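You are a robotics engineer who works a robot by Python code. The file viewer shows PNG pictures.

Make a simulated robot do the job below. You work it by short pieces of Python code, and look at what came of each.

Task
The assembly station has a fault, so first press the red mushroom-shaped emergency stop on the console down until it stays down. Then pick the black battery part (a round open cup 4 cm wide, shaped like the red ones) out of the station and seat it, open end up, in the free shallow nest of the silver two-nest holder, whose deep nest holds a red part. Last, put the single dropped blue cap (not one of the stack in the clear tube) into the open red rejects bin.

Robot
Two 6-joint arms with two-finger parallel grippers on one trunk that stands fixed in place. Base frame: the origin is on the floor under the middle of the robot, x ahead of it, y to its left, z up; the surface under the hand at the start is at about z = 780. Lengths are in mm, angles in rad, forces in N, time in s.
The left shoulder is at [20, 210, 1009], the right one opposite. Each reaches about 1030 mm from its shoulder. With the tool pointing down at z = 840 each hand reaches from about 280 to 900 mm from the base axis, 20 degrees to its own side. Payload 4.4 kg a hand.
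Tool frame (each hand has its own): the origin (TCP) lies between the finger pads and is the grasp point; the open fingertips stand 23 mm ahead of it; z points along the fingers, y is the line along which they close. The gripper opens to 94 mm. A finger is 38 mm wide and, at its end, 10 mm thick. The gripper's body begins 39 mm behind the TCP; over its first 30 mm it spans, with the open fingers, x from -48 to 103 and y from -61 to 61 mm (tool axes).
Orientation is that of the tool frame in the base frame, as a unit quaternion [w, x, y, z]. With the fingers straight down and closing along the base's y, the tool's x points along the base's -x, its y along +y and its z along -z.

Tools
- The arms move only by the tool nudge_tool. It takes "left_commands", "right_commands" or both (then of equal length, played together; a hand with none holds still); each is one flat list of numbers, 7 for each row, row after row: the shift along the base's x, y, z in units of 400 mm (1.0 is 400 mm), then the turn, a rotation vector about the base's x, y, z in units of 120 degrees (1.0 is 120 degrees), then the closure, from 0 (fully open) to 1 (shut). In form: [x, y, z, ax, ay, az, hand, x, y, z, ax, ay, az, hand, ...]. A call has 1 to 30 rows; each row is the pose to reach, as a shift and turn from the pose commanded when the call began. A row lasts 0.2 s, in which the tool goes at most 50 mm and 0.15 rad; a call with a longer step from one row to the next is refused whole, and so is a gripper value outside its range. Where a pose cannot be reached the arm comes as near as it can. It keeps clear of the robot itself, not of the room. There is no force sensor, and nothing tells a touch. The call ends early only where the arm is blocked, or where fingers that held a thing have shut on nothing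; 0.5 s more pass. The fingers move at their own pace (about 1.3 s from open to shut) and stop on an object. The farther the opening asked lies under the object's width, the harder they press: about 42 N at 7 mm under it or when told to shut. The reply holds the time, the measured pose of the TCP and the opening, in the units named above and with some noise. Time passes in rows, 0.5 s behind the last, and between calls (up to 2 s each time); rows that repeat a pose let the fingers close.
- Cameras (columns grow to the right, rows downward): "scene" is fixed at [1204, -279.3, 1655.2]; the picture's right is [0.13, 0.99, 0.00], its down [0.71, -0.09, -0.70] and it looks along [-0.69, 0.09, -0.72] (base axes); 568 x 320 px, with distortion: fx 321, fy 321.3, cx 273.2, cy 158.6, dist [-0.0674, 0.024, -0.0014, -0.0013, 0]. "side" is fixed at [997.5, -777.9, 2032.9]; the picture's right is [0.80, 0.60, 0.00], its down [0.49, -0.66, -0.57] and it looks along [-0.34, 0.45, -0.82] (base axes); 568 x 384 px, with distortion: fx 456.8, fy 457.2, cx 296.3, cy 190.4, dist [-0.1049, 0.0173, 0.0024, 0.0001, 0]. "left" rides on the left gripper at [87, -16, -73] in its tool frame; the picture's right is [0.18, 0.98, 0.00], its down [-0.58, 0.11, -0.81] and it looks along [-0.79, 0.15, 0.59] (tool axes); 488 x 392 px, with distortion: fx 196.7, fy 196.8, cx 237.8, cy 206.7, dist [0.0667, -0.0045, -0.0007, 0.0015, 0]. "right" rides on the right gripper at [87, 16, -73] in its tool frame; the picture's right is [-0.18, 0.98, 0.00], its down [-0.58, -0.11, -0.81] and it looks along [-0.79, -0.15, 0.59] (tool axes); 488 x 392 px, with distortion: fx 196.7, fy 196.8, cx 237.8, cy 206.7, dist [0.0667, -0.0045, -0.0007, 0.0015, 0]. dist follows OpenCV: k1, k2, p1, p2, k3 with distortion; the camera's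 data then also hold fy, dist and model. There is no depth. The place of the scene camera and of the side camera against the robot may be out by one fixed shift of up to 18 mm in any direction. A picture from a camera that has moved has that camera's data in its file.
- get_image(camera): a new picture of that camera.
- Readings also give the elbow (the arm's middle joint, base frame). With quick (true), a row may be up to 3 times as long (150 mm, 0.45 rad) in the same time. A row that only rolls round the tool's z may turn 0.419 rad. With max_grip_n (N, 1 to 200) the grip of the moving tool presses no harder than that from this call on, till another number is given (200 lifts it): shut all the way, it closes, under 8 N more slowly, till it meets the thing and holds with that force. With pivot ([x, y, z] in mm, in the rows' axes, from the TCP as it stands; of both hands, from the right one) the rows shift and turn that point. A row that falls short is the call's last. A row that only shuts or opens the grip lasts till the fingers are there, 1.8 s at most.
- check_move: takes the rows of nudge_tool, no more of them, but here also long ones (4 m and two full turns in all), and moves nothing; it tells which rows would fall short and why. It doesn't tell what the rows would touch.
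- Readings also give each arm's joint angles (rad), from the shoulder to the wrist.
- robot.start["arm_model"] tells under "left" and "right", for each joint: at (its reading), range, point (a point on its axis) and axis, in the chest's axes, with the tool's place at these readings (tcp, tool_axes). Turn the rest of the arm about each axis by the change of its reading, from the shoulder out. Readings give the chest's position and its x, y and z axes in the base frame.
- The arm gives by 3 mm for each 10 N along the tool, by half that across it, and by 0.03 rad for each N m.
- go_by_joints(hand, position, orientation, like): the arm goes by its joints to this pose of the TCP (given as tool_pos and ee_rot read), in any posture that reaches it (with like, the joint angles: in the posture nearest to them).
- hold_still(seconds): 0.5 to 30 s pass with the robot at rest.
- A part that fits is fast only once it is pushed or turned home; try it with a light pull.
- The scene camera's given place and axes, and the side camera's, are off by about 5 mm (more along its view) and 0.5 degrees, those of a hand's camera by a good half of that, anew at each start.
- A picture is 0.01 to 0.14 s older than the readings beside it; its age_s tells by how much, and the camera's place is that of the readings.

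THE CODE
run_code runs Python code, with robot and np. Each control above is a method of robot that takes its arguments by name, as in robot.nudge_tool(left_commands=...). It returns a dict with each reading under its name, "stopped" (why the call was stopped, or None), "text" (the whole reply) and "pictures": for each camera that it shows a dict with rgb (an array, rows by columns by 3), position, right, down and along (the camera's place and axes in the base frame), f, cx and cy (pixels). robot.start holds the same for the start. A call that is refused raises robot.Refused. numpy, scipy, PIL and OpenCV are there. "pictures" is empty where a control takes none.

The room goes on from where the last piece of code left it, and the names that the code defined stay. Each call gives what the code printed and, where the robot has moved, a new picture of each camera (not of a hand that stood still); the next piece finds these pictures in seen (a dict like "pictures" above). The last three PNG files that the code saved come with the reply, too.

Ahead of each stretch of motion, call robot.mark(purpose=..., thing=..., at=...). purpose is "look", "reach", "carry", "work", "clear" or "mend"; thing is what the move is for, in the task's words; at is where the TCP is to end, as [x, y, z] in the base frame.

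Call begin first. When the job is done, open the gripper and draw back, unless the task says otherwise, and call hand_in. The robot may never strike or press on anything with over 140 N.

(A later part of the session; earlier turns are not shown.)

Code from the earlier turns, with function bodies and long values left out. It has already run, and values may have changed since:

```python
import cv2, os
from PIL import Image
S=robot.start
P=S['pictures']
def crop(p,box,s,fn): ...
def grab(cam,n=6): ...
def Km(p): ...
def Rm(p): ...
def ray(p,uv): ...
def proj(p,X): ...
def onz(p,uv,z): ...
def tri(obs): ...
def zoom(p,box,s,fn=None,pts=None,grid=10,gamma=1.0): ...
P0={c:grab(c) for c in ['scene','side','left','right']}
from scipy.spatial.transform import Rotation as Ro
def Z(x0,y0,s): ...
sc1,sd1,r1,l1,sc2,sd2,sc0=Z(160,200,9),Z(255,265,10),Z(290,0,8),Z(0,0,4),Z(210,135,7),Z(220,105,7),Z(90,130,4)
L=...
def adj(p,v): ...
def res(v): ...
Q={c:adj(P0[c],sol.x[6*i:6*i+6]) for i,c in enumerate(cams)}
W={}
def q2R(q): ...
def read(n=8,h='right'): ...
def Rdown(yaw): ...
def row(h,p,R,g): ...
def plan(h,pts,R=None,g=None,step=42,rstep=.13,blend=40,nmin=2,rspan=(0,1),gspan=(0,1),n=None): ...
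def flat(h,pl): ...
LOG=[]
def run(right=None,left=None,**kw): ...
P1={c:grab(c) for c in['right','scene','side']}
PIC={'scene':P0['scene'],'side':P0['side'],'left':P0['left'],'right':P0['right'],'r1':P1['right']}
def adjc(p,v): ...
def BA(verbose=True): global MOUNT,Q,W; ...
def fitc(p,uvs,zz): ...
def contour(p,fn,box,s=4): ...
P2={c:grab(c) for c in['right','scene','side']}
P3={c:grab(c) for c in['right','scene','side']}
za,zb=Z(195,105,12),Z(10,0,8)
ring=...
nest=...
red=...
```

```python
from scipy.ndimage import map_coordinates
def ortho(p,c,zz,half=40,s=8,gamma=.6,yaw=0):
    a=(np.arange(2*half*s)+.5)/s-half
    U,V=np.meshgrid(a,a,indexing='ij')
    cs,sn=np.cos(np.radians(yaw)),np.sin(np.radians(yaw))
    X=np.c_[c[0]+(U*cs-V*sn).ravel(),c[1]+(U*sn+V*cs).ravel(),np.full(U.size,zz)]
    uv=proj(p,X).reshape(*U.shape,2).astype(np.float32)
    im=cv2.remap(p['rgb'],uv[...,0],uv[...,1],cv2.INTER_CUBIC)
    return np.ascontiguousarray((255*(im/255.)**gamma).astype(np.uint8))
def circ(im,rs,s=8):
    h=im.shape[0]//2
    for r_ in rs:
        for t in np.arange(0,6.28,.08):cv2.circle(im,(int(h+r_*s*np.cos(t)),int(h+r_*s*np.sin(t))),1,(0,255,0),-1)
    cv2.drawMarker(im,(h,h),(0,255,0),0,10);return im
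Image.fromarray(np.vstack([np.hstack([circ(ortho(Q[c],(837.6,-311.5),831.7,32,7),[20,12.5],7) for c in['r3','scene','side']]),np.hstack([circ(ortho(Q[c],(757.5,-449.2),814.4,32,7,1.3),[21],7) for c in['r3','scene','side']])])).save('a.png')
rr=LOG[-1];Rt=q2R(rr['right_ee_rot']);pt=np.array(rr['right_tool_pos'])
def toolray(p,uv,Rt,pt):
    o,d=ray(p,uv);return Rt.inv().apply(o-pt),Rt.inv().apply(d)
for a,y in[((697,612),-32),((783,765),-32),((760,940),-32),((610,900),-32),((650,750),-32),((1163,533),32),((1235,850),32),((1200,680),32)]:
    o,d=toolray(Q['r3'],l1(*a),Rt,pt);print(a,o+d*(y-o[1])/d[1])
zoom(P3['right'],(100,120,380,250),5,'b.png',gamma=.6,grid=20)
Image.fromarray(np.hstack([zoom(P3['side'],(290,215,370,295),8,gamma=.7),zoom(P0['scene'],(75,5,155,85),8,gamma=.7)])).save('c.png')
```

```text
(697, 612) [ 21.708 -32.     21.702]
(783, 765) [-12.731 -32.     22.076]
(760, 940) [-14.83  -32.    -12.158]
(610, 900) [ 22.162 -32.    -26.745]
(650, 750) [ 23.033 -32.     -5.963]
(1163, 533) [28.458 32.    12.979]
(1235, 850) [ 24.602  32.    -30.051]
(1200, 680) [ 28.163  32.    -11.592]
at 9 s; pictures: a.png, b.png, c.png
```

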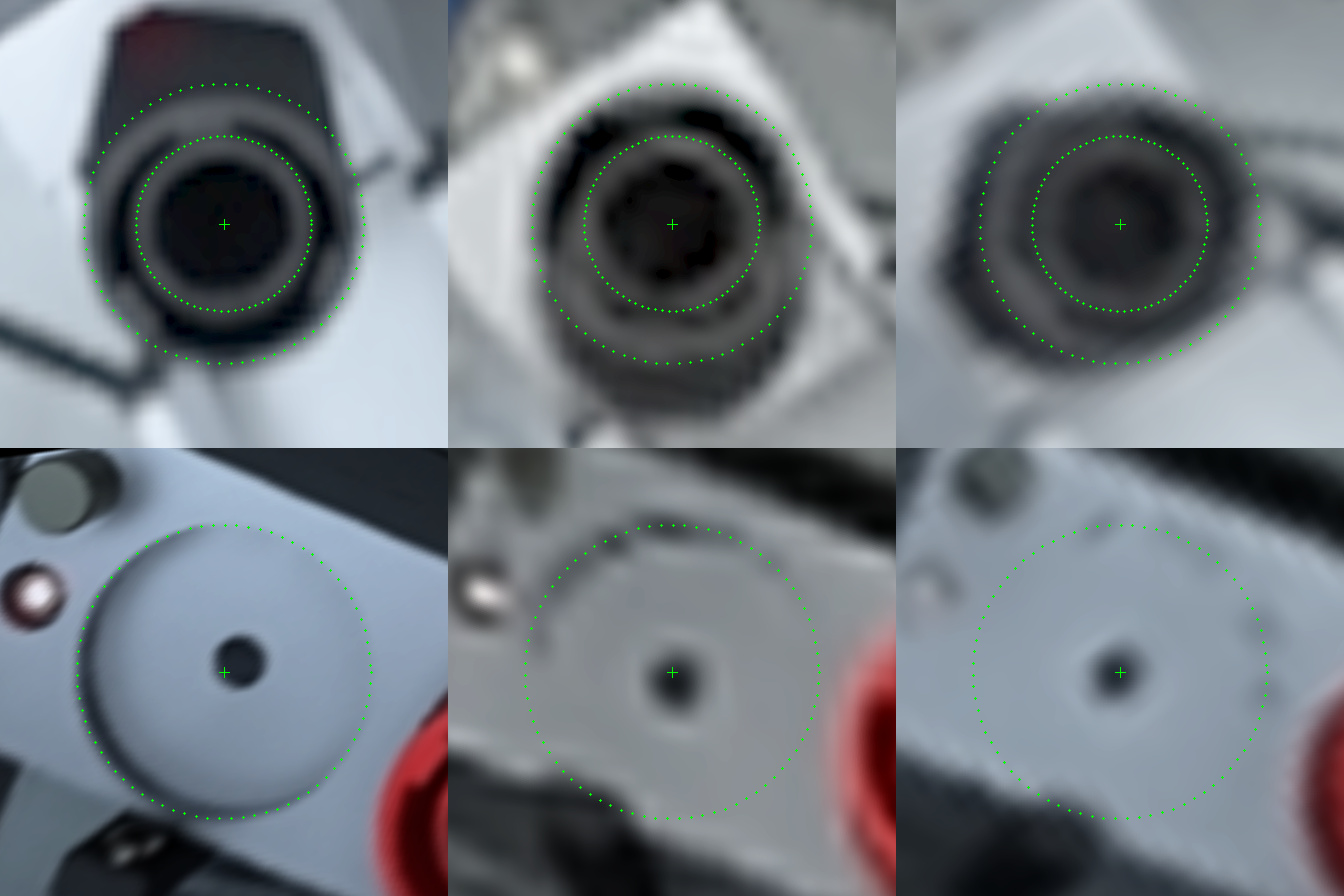

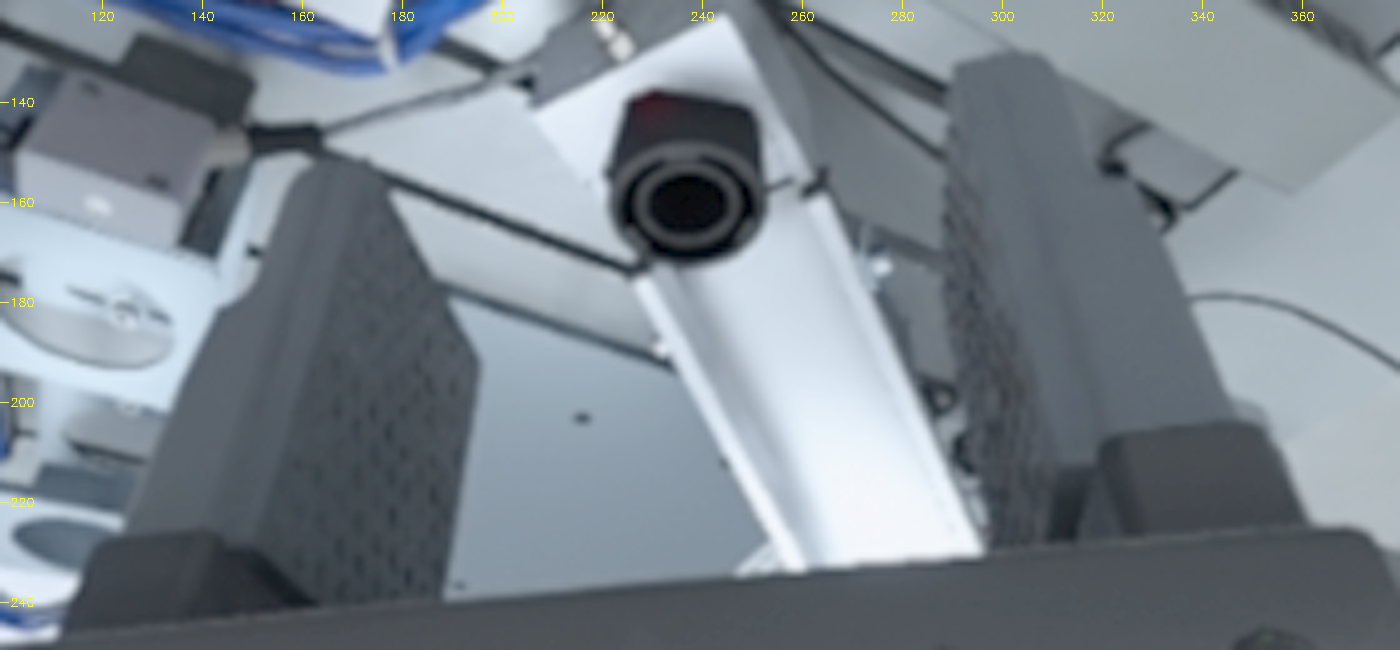

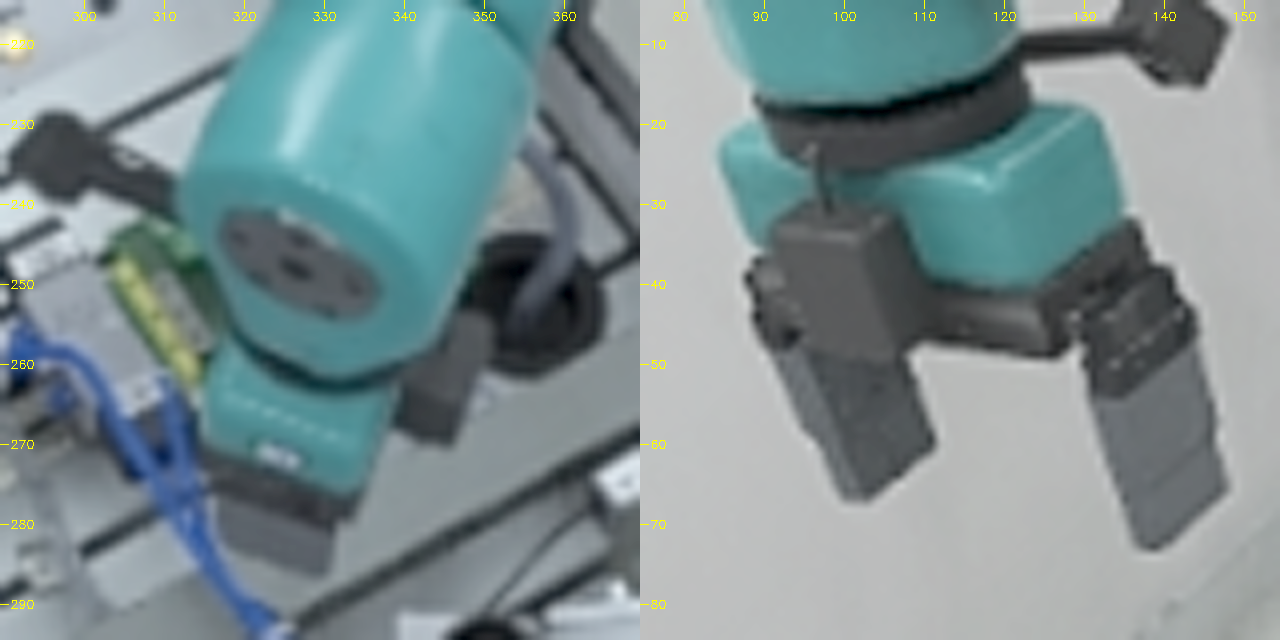

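```python
def dirv(y): return np.array([np.cos(np.radians(y)),np.sin(np.radians(y)),0])
G=np.array([837.6,-311.8,844])-7*dirv(33.2)
robot.mark(purpose='reach',thing='black battery part',at=G.round(1).tolist())
r=run(plan('right',[G+[0,0,65],G],Rdown(33.2),1-60/94,step=28,blend=35,rspan=(0,.7)))
P4={c:grab(c) for c in['right','scene','side']}
zoom(P4['right'],(120,80,380,250),5,'a.png',gamma=.6,grid=20)
Image.fromarray(np.hstack([zoom(P4['scene'],(200,235,280,315),8,gamma=.7),zoom(P4['side'],(310,255,390,335),8,gamma=.7)])).save('b.png')
Image.fromarray(circ(ortho(adjc(P4['right'],MOUNT),(837.6,-311.8),831.7,45,8),[20,12.5],8)).save('c.png')
```

```text
right rows 7 cmd [ 831.743 -315.633  844.   ] meas [831.0, -319.5, 841.1] diff [-0.743 -3.867 -2.9  ] rot [-0.002  0.001 -0.002] gap 61.1 [0.042, 1.187, 0.0, 0.806, -0.384, 1.162, -0.463] [470.1, -273.4, 1133.0]
t 10.8 stopped None
at 11 s; pictures: scene, right, side, a.png, b.png, c.png
```

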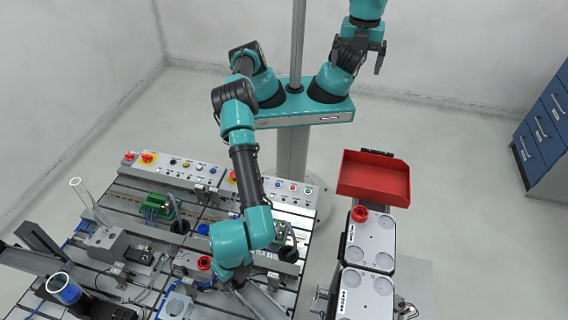

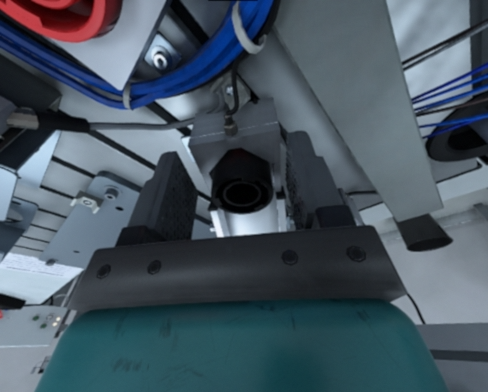

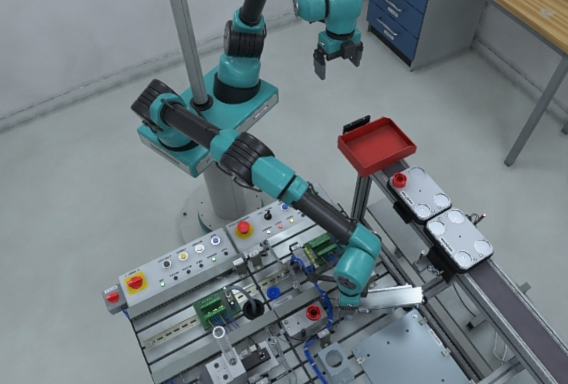

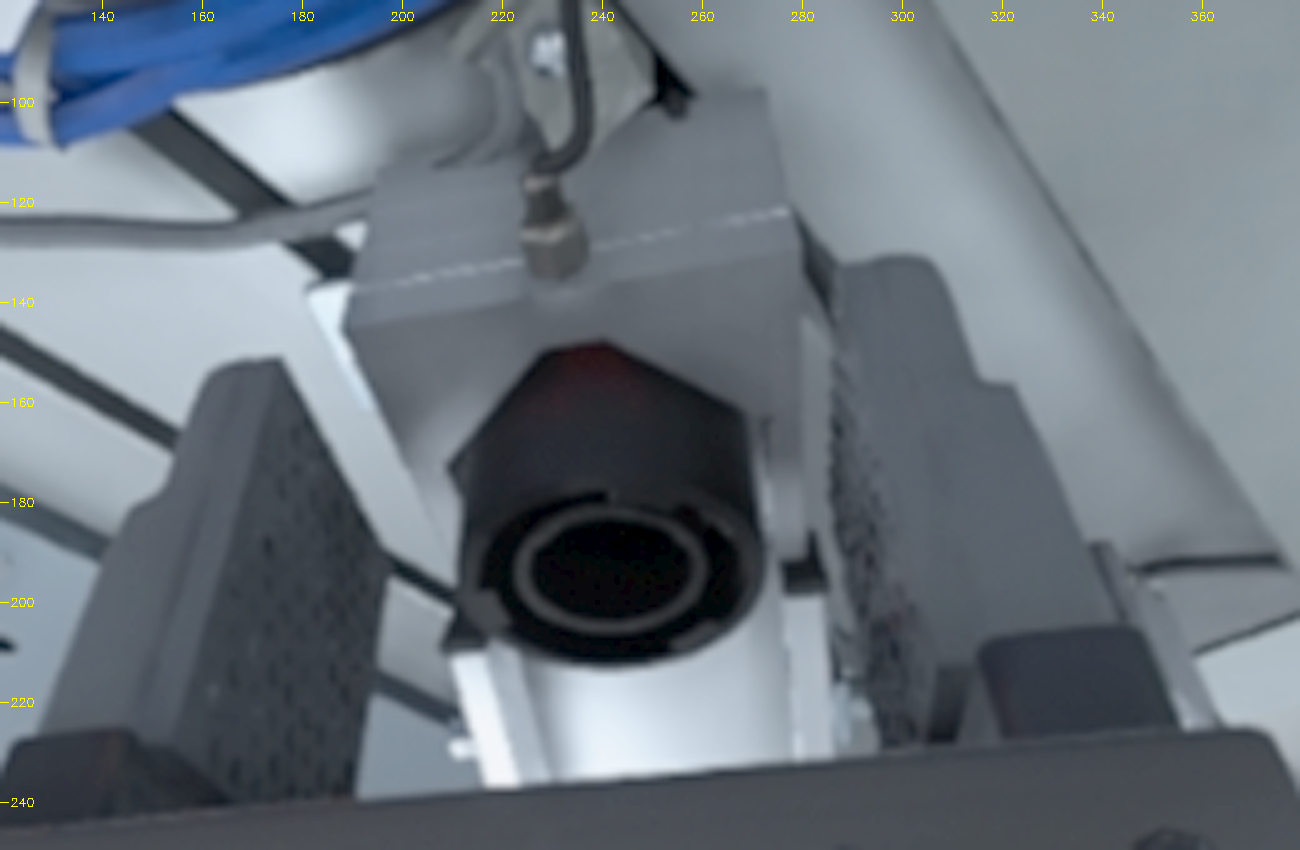

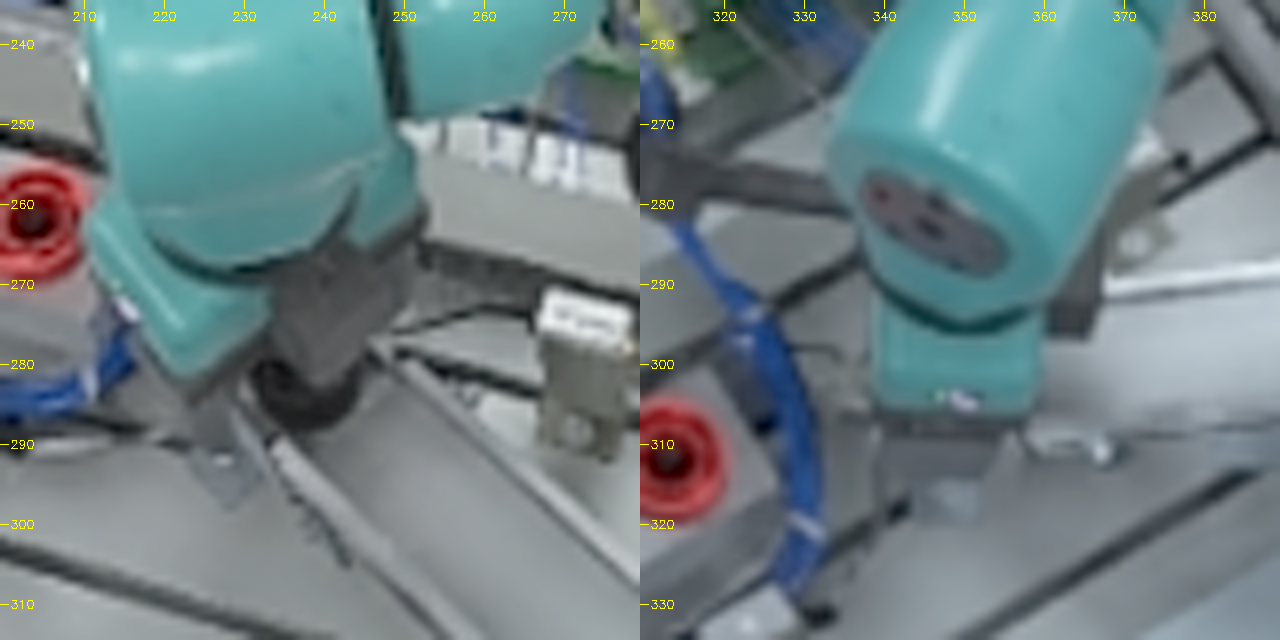

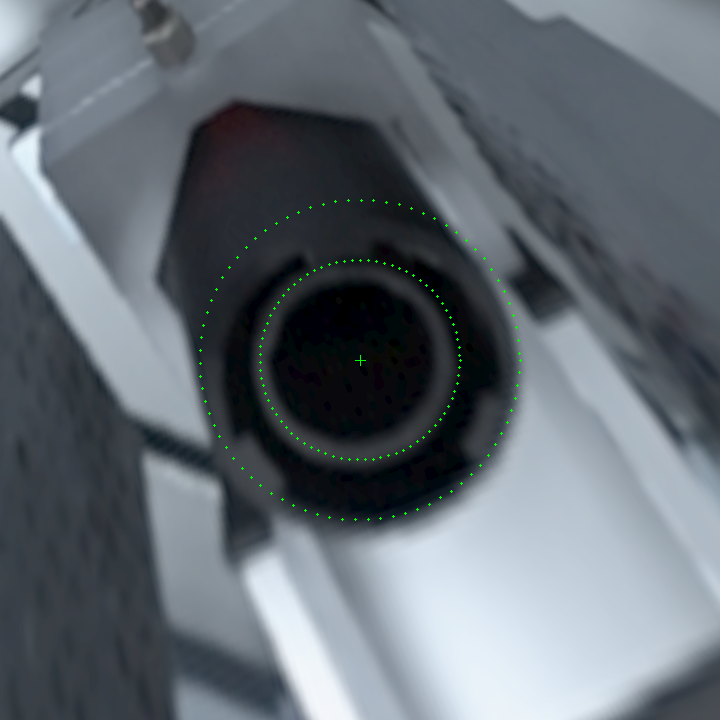

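```python
R0=q2R(S['right_ee_rot'])
CT=R0.inv().apply(P['right']['position']-np.array(S['right_tool_pos']));CR=R0.inv()*Ro.from_matrix(Rm(P['right']).T)
print(CT,CR.as_matrix().T)
def tcp(p):
    R=Ro.from_matrix(Rm(p).T)*CR.inv();return p['position']-R.apply(CT),R
for X,r in zip((P1,P2,P3,P4),LOG):print(tcp(X['right'])[0],r['right_tool_pos'],r['pictures'].keys())
print(tcp(seen['right'])[0])
p=adjc(P4['right'],MOUNT);z5=Z(120,80,5)
c=onz(p,z5(610,573),831.7);pt,Rt=tcp(P4['right']);print(c,Rt.inv().apply(c-pt))
for a in[(347,328),(803,256)]:print(onz(p,z5(*a),815.1))
# closed fingers as centre reference
p1=adjc(P1['right'],MOUNT);pt1,Rt1=tcp(P1['right'])
for a in[(452,600),(591,585),(429,692),(609,668)]:
    o,d=toolray(p1,Z(100,0,4)(*a),Rt1,pt1);print(o+d*(19-o[0])/d[0])
print(LOG[-1]['text'])
```

```text
[ 87.476  15.344 -72.865] [[-0.184  0.983  0.   ]
 [-0.581 -0.109 -0.807]
 [-0.793 -0.149  0.591]]
[ 432.556 -299.41   888.398] [430.3, -300.7, 888.2] dict_keys([])
[ 430.675 -298.021  820.953] [430.5, -298.3, 821.6] dict_keys([])
[ 764.713 -316.94   949.459] [766.0, -318.8, 949.9] dict_keys([])
[ 829.842 -318.141  841.693] [831.0, -319.5, 841.1] dict_keys([])
[ 829.842 -318.141  841.693]
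[ 837.855 -312.734  831.7  ] [-9.683  0.177  9.975]
[ 826.771 -351.052  815.1  ]
[ 798.406 -306.509  815.1  ]
[ 19.    -11.542  21.164]
[19.     8.385 19.623]
[ 19.    -13.278   3.032]
[19.    10.173  2.789]
time: 10.8
left_tool_pos: [529.0, 28.2, 1272.4]
left_ee_rot: [0.001, 0.207, 0.978, 0.0]
left_finger_gap: 94.0
left_joint angles: [-0.677, 0.419, 0.0, 1.468, -0.272, 1.48, 0.314]
left_elbow: [196.3, 215.2, 1442.7]
right_tool_pos: [831.0, -319.5, 841.1]
right_ee_rot: [-0.001, -0.285, 0.959, -0.001]
right_finger_gap: 61.1
right_joint angles: [0.042, 1.187, 0.0, 0.806, -0.384, 1.162, -0.463]
right_elbow: [470.1, -273.4, 1133.0]
right joints allow a turn about the tool's z of: [3.316, -2.443]
chest position: [0.7, -0.2, 1009.3]
chest axes: [[1.0, 0.0, 0.0], [0.0, 1.0, 0.0], [0.0, 0.0, 1.0]]
at 11 s; pictures: none, as the robot has not moved
```

```python
G2=G+[1.0,2.6,2.0];R=Rdown(33.2)
robot.mark(purpose='reach',thing='black battery part',at=G2.round(1).tolist())
r=run([(G2,R,.42),(G2,R,1.)],max_grip_n=25)
P5={c:grab(c) for c in['right']}
print(tcp(P5['right'])[0])
if 35<r['right_finger_gap']<42:
    N=np.array([757.5,-449.2,875])-7*dirv(22)
    robot.mark(purpose='carry',thing='black battery part',at=[round(N[0],1),round(N[1],1),846])
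    r=run(plan('right',[G2+[0,0,62],N+[0,0,32],N],Rdown(22),1.,step=30,blend=25,rspan=(.2,.9)))
    P6={c:grab(c) for c in['right','scene','side']}
    print(tcp(P6['right'])[0])
    Image.fromarray(np.hstack([zoom(X['right'],(160,80,320,240),5,gamma=.6,grid=20) for X in(P5,P6)])).save('a.png')
    Image.fromarray(np.hstack([zoom(P6['scene'],(150,215,230,295),8,gamma=.7),zoom(P6['side'],(260,275,340,355),8,gamma=.7)])).save('b.png')
```

```text
right rows 2 cmd [ 832.743 -313.033  846.   ] meas [831.3, -316.3, 845.5] diff [-1.443 -3.267 -0.5  ] rot [-0.002  0.001 -0.002] gap 38.0 [0.037, 1.185, 0.0, 0.806, -0.384, 1.168, -0.459] [469.8, -270.0, 1136.1]
t 12.2 stopped None
[ 830.254 -315.411  845.255]
right rows 11 cmd [ 751.01  -451.822  875.   ] meas [748.7, -453.4, 873.4] diff [-2.31  -1.578 -1.6  ] rot [0.002 0.002 0.003] gap 38.0 [0.202, 0.934, 0.0, 1.15, -0.403, 1.025, -0.382] [412.4, -370.1, 1211.5]
t 14.7 stopped None
[ 748.018 -453.725  874.633]
at 15 s; pictures: scene, right, side, a.png, b.png
```

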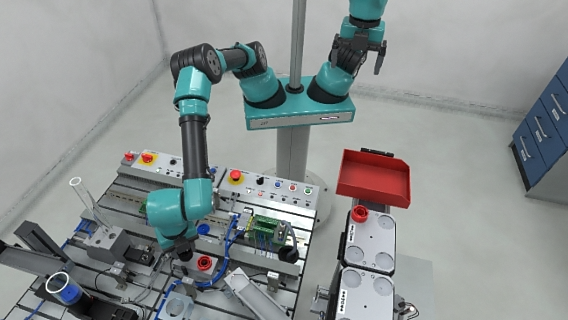

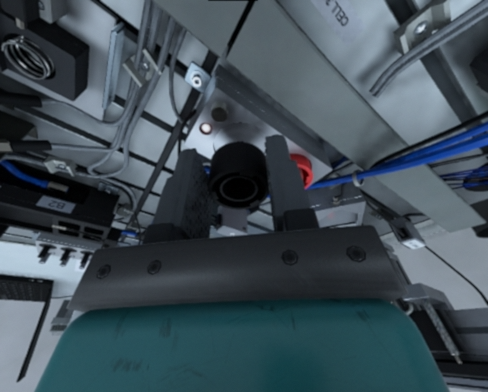

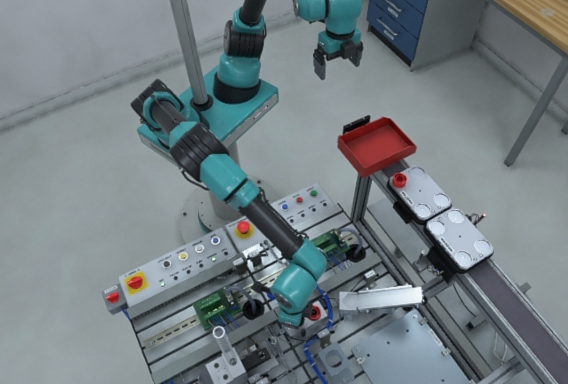

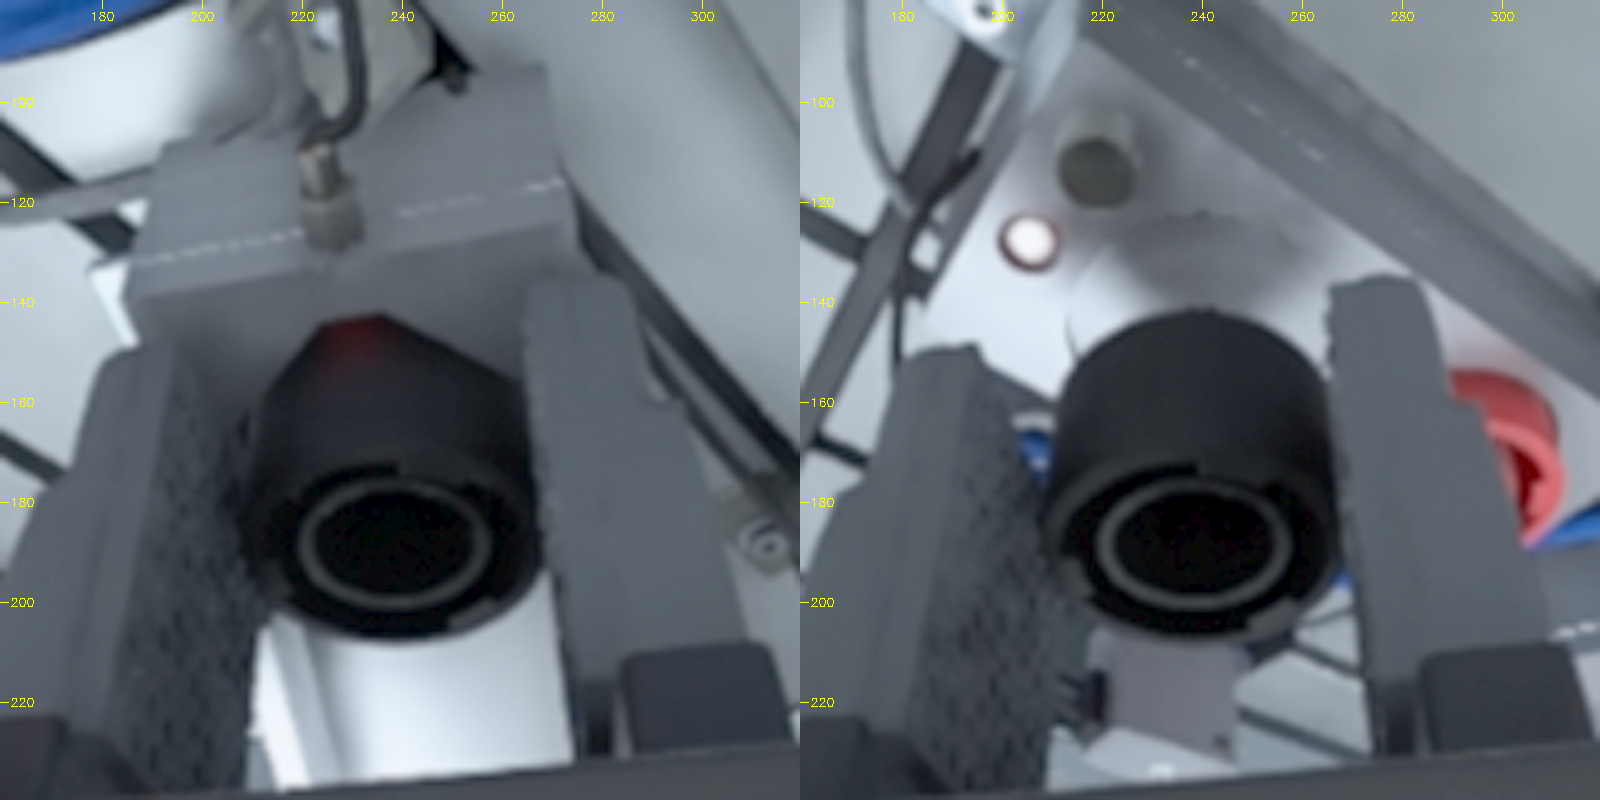

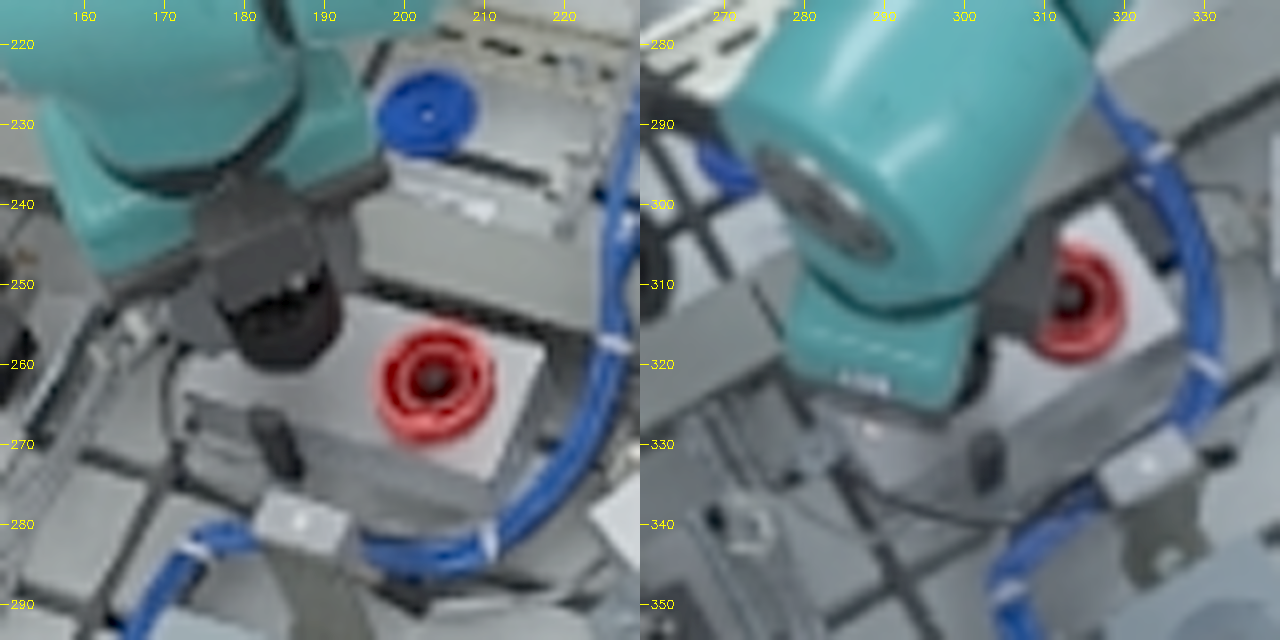

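```python
z6=Z(160,80,5)
PIC['r6']=P6['right'];PIC['r4']=P4['right']
L['hled']['r6']=z6(1029-800,242);L['screw']['r6']=z6(1098-800,173);L['sens']['r6']=z6(1163-800,771)
L['screw'].pop('right',None);L['tie1'].pop('right',None)
L['pc2']['r4']=z5(346,328);L['pc1']['r4']=z5(803,252);L['black']['r4']=z5(610,573)
BA(['pc1','pc2','black','nest','hc1','hc2','hc3','screw','red','sens','hled','cap'])
p=Q['r6']
im=P6['right']['rgb'].astype(float).mean(2)
# bottom edge of the cup by radial gradient
def edge(im,c,angs,r0,r1,sign=1):
    out=[]
    for a in np.radians(angs):
        rr=np.arange(r0,r1,.1);x=c[0]+rr*np.cos(a);y=c[1]+rr*np.sin(a)
        v=map_coordinates(im,[y,x],order=3);i=np.argmax(sign*np.gradient(v)) if sign else np.argmax(v);out.append((x[i],y[i]))
    return np.array(out)
bot=edge(im,(238,168),np.arange(-160,-35,5),22,33)
top=edge(im,(238,187),np.arange(60,135,5),17,27)
inner=edge(im,(238.3,188),np.arange(0,360,10),11,20,0)
inner=np.array([u for u in inner if abs(np.hypot((u[0]-238.3)/18,(u[1]-188)/12.5)-1)<.12])
pt,Rt=tcp(P6['right'])
for dz in(11,12,13,14):print('top',dz,fitc(p,inner,pt[2]-dz),fitc(p,top,pt[2]-dz))
for dz in(33,35,36,37,38,39):print('bot',dz,fitc(p,bot,pt[2]-dz))
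print('nest r3',fitc(Q['r3'],nest,W['hled'][2]))
def stretch(a,lo,hi):return np.ascontiguousarray(np.clip((a.astype(float)-lo)/(hi-lo)*255,0,255).astype(np.uint8))
Image.fromarray(np.hstack([circ(stretch(ortho(Q[c],(757.5,-449.2),814.5,40,9,1),70,210),[21.2],9) for c in['r3','r6']])).save('a.png')
zoom(P6['right'],(195,110,285,215),10,'b.png',pts=np.r_[bot,top,inner],gamma=.7)
```

```text
mount [ 0.766 -0.676  1.673 -0.001  0.001 -0.001]
scene [ 3.605  6.648  5.553  0.007 -0.001 -0.011]
side [ 2.443  2.018  5.904 -0.002  0.    -0.003]
left [-2.671  0.772  1.659 -0.003  0.    -0.   ]
right [ 0.047  0.059  0.012  0.     0.    -0.   ]
r1 [ 0.093 -0.08   0.111 -0.    -0.    -0.   ]
r3 [ 0.144 -0.272  0.042 -0.    -0.001 -0.001]
r6 [-0.11   0.577 -0.625  0.     0.001  0.001]
r4 [-0.088 -0.234  0.159 -0.001 -0.     0.   ]
cap [ 641.5 -412.   781.4] {'scene': (0.0, 0.1), 'side': (0.3, 0.1), 'right': (0.1, 0.1), 'left': (-0.4, -0.2)}
nest [ 758.1 -449.2  810.9] {'scene': (0.2, 0.1), 'side': (-0.1, 0.1), 'right': (0.1, 0.1), 'left': (0.1, 0.1), 'r3': (-0.0, -0.0)}
hc1 [ 765.4 -364.2  814. ] {'scene': (0.3, -0.1), 'side': (0.3, -0.0), 'right': (-0.0, 0.1), 'r3': (-0.1, -0.0)}
hc2 [ 811.3 -383.2  813.6] {'scene': (0.3, 0.1), 'side': (0.5, -0.3), 'r3': (-0.3, -0.1)}
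hc3 [ 764.1 -492.6  815.1] {'scene': (-0.3, -0.5), 'side': (-0.2, 0.1), 'r3': (0.1, 0.0)}
screw [ 731.3 -468.8  821.2] {'scene': (-0.2, -0.3), 'side': (-0.2, -0.4), 'r3': (0.1, 0.0), 'r6': (-0.1, -0.0)}
red [ 776.  -402.4  823. ] {'scene': (-0.1, 0.2), 'side': (-0.2, -0.2), 'right': (0.1, 0.6), 'r3': (0.1, -0.1)}
black [ 838.6 -311.9  831. ] {'scene': (-0.2, 0.2), 'side': (-0.1, 0.2), 'right': (-0.4, 0.1), 'r3': (-0.1, 0.0), 'r4': (0.4, 0.0)}
pc1 [ 798.1 -306.7  815.1] {'scene': (0.2, -0.0), 'side': (-0.2, -0.1), 'right': (0.3, -0.1), 'r3': (-0.0, 0.1), 'r4': (-0.1, -0.1)}
pc2 [ 827.4 -351.   814.7] {'scene': (0.0, -0.1), 'side': (0.1, -0.1), 'right': (-0.2, -0.4), 'r3': (0.4, 0.0), 'r4': (-0.2, 0.0)}
sens [ 834.6 -441.   850.2] {'scene': (0.0, 0.1), 'side': (0.1, -0.2), 'r3': (-0.1, 0.1), 'r6': (0.0, -0.2)}
hled [ 747.5 -477.   813.9] {'r3': (-0.1, -0.0), 'scene': (-0.1, 0.4), 'side': (0.1, 0.0), 'right': (-0.4, 0.0), 'r6': (0.2, 0.0)}
top 11 (array([ 752.766, -451.804,   11.055]), np.float64(0.08258746488715718)) (array([ 762.056, -450.173,   10.772]), np.float64(0.8531743943888298))
top 12 (array([ 753.876, -451.569,   11.191]), np.float64(0.08359829305475362)) (array([ 763.282, -449.918,   10.901]), np.float64(0.8637484142096754))
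top 13 (array([ 754.986, -451.335,   11.326]), np.float64(0.08460917480438657)) (array([ 764.507, -449.663,   11.031]), np.float64(0.8743186205403289))
top 14 (array([ 756.096, -451.101,   11.461]), np.float64(0.08562011065981362)) (array([ 765.732, -449.408,   11.161]), np.float64(0.8848864612165593))
bot 33 (array([ 752.901, -451.757,   18.962]), np.float64(0.12868090357737597))
bot 35 (array([ 754.654, -451.387,   19.327]), np.float64(0.13117008176912515))
bot 36 (array([ 755.53 , -451.202,   19.51 ]), np.float64(0.13241487532272186))
bot 37 (array([ 756.407, -451.016,   19.693]), np.float64(0.13365980482735307))
bot 38 (array([ 757.284, -450.831,   19.876]), np.float64(0.13490487024278966))
bot 39 (array([ 758.16 , -450.646,   20.059]), np.float64(0.13615007147836042))
nest r3 (array([ 758.698, -449.758,   21.32 ]), np.float64(0.22703943797312645))
at 15 s; pictures: a.png, b.png
```

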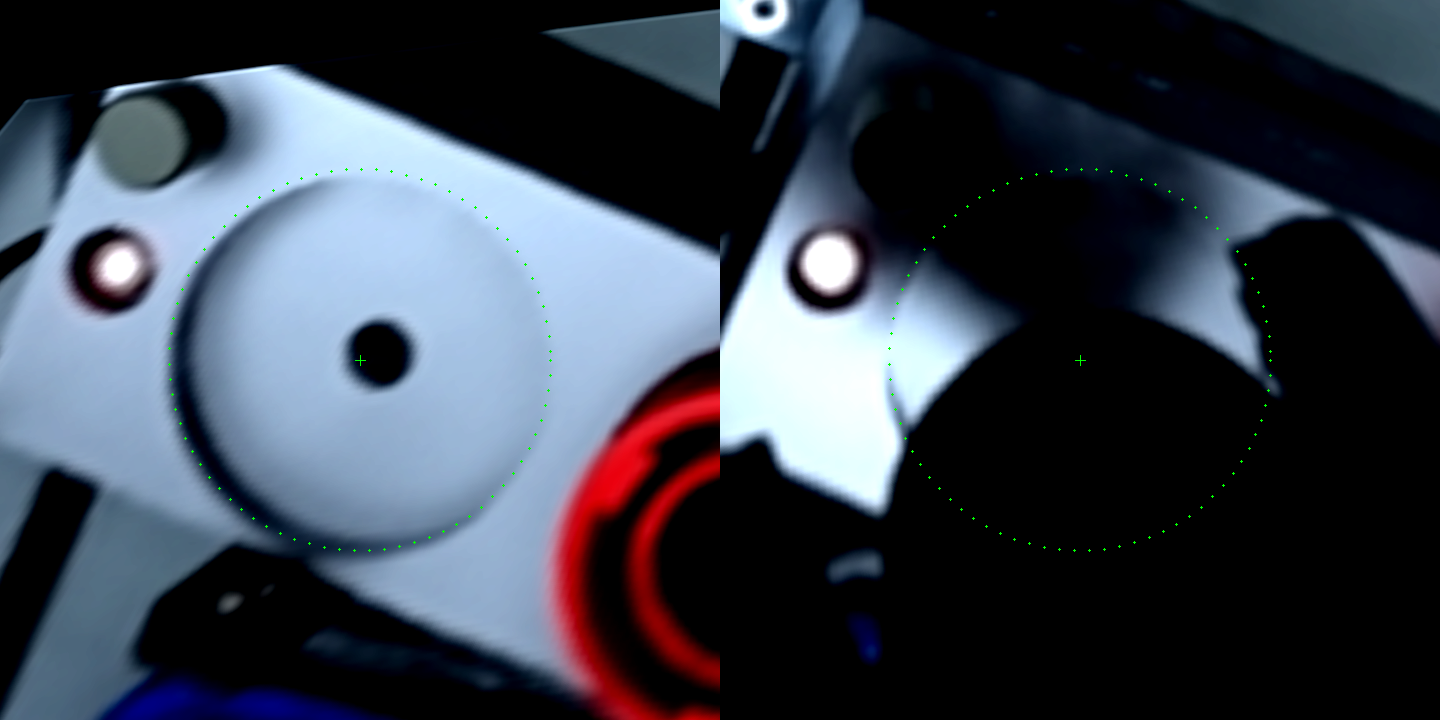

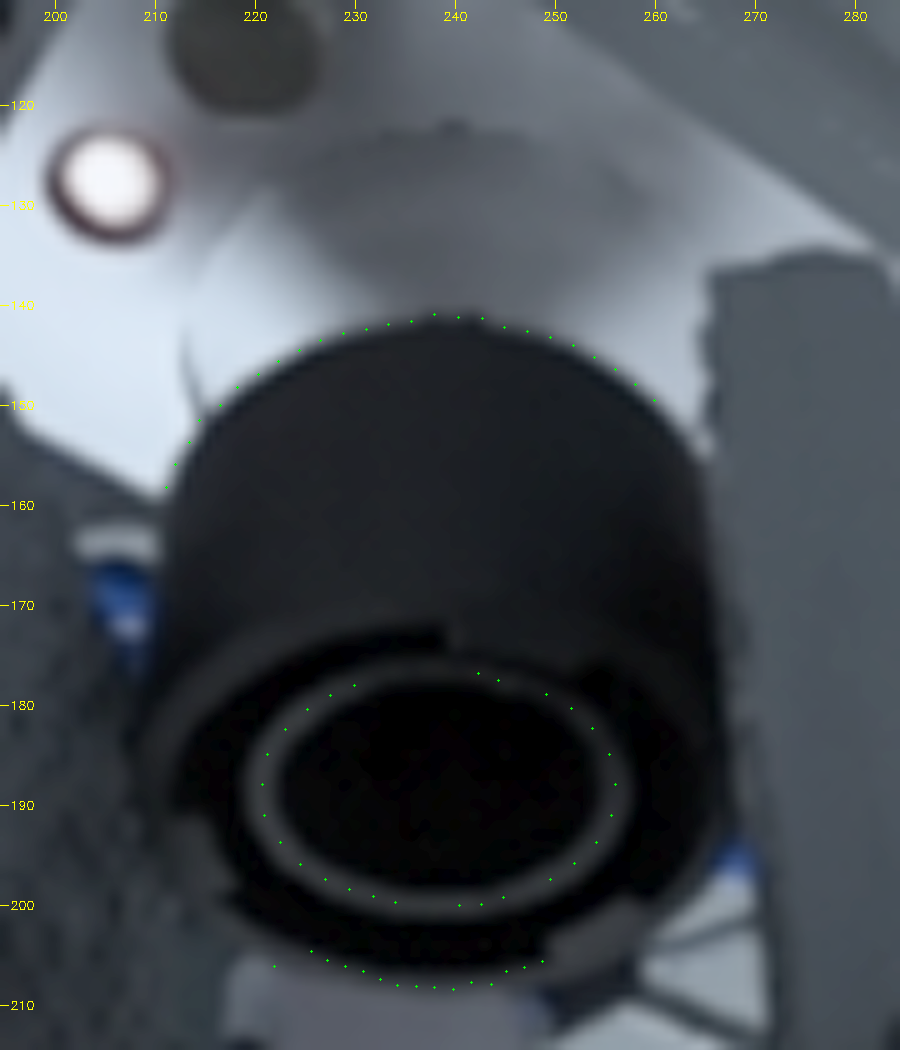

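```python
CUPc=Rm(Q['r6'])@(np.array([757.3,-450.83,pt[2]-38])-Q['r6']['position'])
N2=N+[1.2,1.3,-19];R=Rdown(22)
r=run(plan('right',[N2],R,1.,step=9))
P7={c:grab(c) for c in['right']}
def blob(p,uv,rad=6,sign=1,frac=.5):
    im=p['rgb'].astype(float).mean(2)*sign
    for it in range(3):
        a=np.arange(-rad,rad+.01,.25);X,Y=np.meshgrid(uv[0]+a,uv[1]+a);v=map_coordinates(im,[Y,X],order=1)
        m=(X-uv[0])**2+(Y-uv[1])**2<rad*rad
        w=np.clip(v-(v[m].min()+frac*np.ptp(v[m])),0,None)*m
        uv=((X*w).sum()/w.sum(),(Y*w).sum()/w.sum())
    return np.array(uv)
ref=onz(Q['r6'],blob(P6['right'],L['hled']['r6'],5),W['hled'][2])
def cupnow(pic):
    p=adjc(pic,MOUNT)
    uv=blob(pic,proj(p,W['hled'])[0],5.5);X=onz(p,uv,W['hled'][2])
    c=p['position']+Rm(p).T@CUPc
    print('tcp',tcp(pic)[0],'cup by pose',c,'led shift',ref-X,'cup corrected',c+ref-X)
    return p,uv
p,uv=cupnow(P7['right'])
th=np.arange(0,6.28,.15)
zoom(P7['right'],(180,105,300,215),9,'b.png',pts=np.r_[[uv],proj(p,W['screw']),proj(p,W['sens']),proj(p,np.c_[758.4+21.2*np.cos(th),-449.5+21.2*np.sin(th),814+0*th])],gamma=.7)
```

```text
right rows 3 cmd [ 752.21  -450.522  856.   ] meas [751.6, -452.2, 855.6] diff [-0.61  -1.678 -0.4  ] rot [0.002 0.    0.003] gap 38.0 [0.208, 0.962, 0.0, 1.141, -0.408, 1.004, -0.377] [417.9, -368.5, 1198.7]
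t 15.7 stopped None
tcp [ 750.836 -451.775  855.016] cup by pose [ 760.375 -449.623  817.735] led shift [0.4   0.294 0.   ] cup corrected [ 760.775 -449.328  817.735]
at 16 s; pictures: scene, right, side, b.png
```

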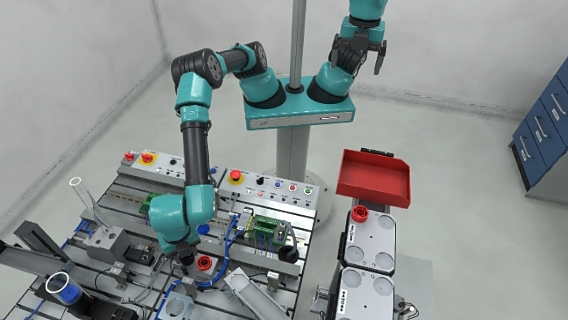

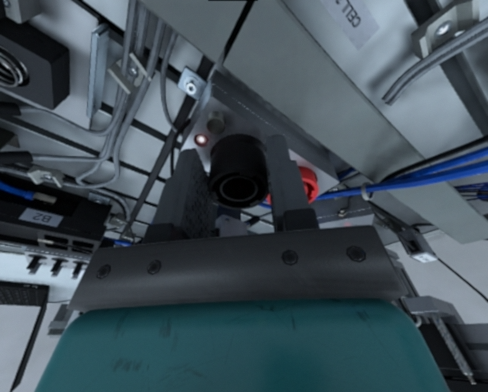

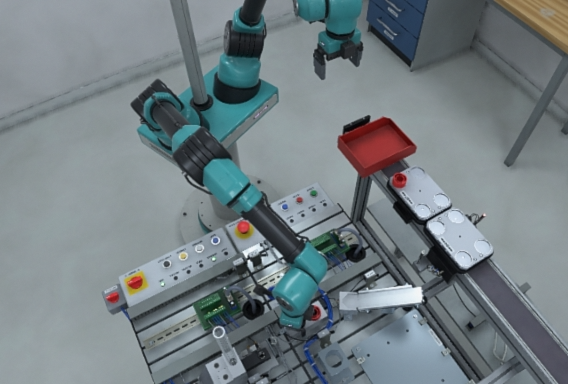

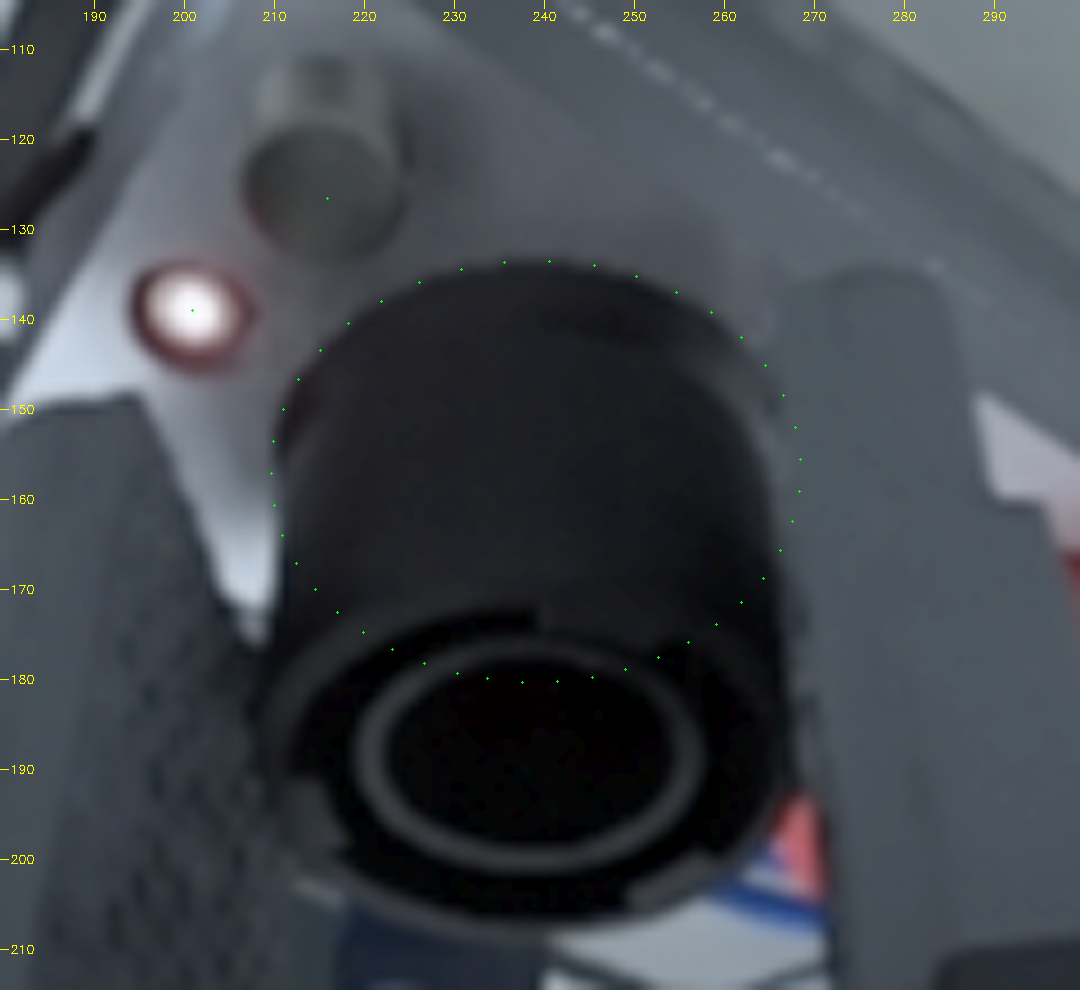

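```python
N3=N2+[-2.2,0,-2.5]
r=run([(N3,R,1.)])
P8={c:grab(c) for c in['right']}
p,uv=cupnow(P8['right'])
zoom(P8['right'],(180,105,300,215),9,'b.png',pts=np.r_[[uv],proj(p,W['screw']),proj(p,W['sens']),proj(p,np.c_[758.4+21.2*np.cos(th),-449.5+21.2*np.sin(th),814+0*th])],gamma=.7)
```

```text
right rows 1 cmd [ 750.01  -450.522  853.5  ] meas [750.1, -452.3, 853.0] diff [ 0.09  -1.778 -0.5  ] rot [0.002 0.    0.003] gap 38.0 [0.208, 0.96, 0.0, 1.152, -0.41, 0.997, -0.375] [416.8, -367.1, 1202.9]
t 16.3 stopped None
tcp [ 750.628 -451.186  853.71 ] cup by pose [ 760.111 -449.003  816.413] led shift [-1.385  0.08   0.   ] cup corrected [ 758.725 -448.924  816.413]
at 16 s; pictures: scene, side, b.png
```

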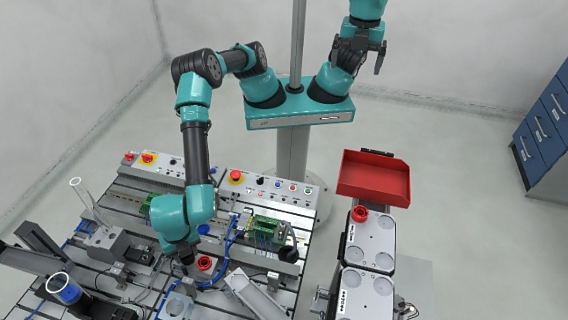

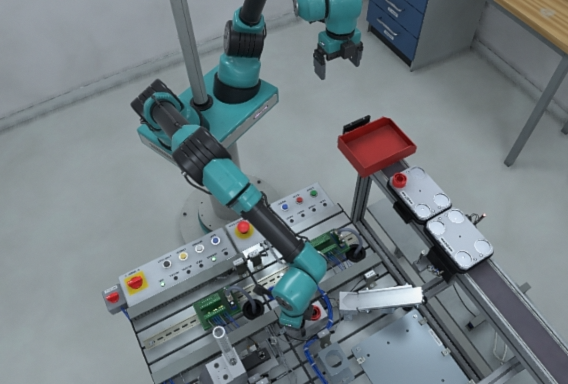

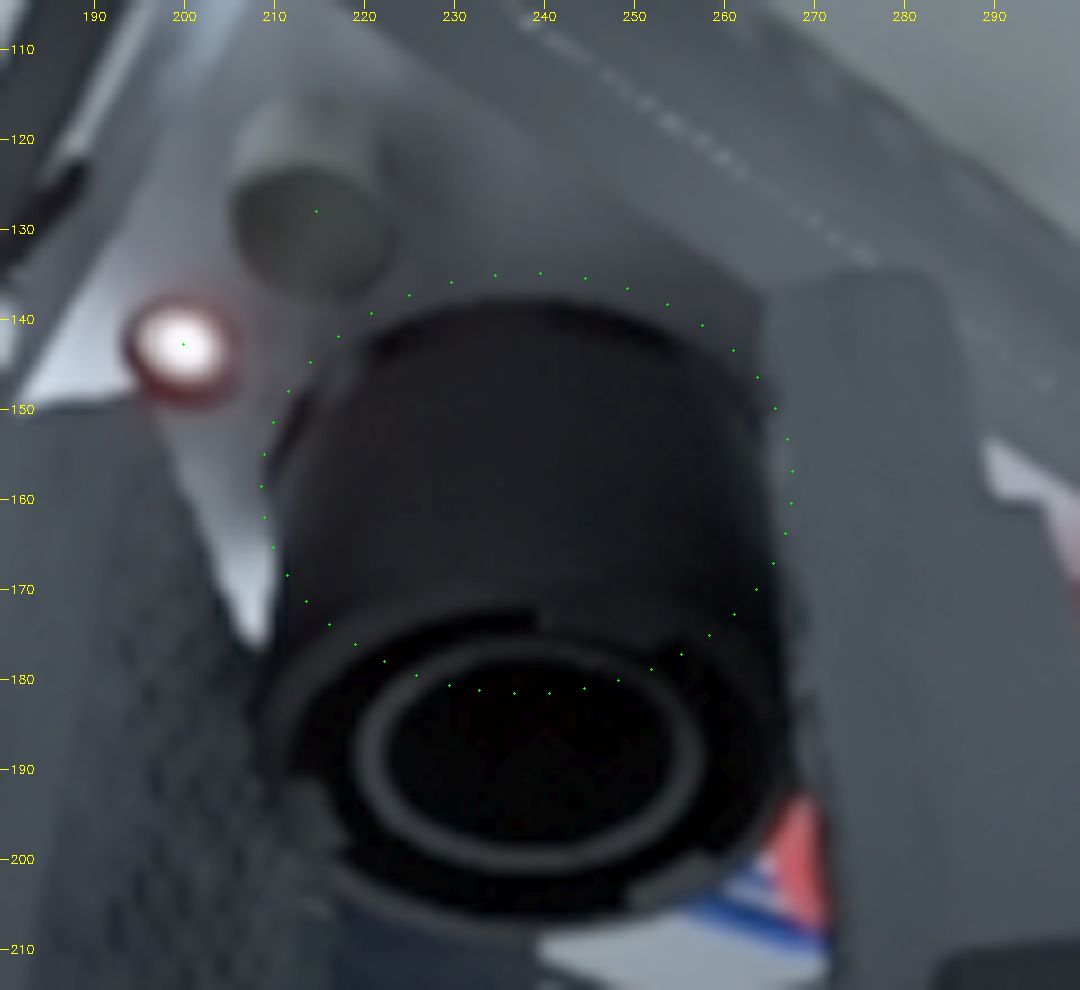

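```python
N4=N3+[-.4,-.4,-6.0]
r=run([(N3+[-.4,-.4,-3],R,1.),(N4,R,1.)])
P9={c:grab(c) for c in['right','scene','side']}
p,uv=cupnow(P9['right'])
zoom(P9['right'],(180,105,300,215),9,'b.png',pts=np.r_[[uv],inner,bot],gamma=.7)
Image.fromarray(np.hstack([zoom(P9['scene'],(165,235,215,285),12,gamma=.7),zoom(P9['side'],(275,295,325,345),12,gamma=.7)])).save('a.png')
```

```text
right rows 2 cmd [ 749.61  -450.922  847.5  ] meas [748.9, -452.4, 848.5] diff [-0.71  -1.478  1.   ] rot [-0.002 -0.002  0.003] gap 38.0 [0.211, 0.962, 0.0, 1.161, -0.414, 0.983, -0.37] [417.7, -368.1, 1202.0]
t 17.0 stopped None
tcp [ 748.345 -450.628  850.091] cup by pose [ 758.09  -448.507  812.857] led shift [-0.632 -0.391  0.   ] cup corrected [ 757.458 -448.898  812.857]
at 17 s; pictures: scene, right, side, b.png, a.png
```

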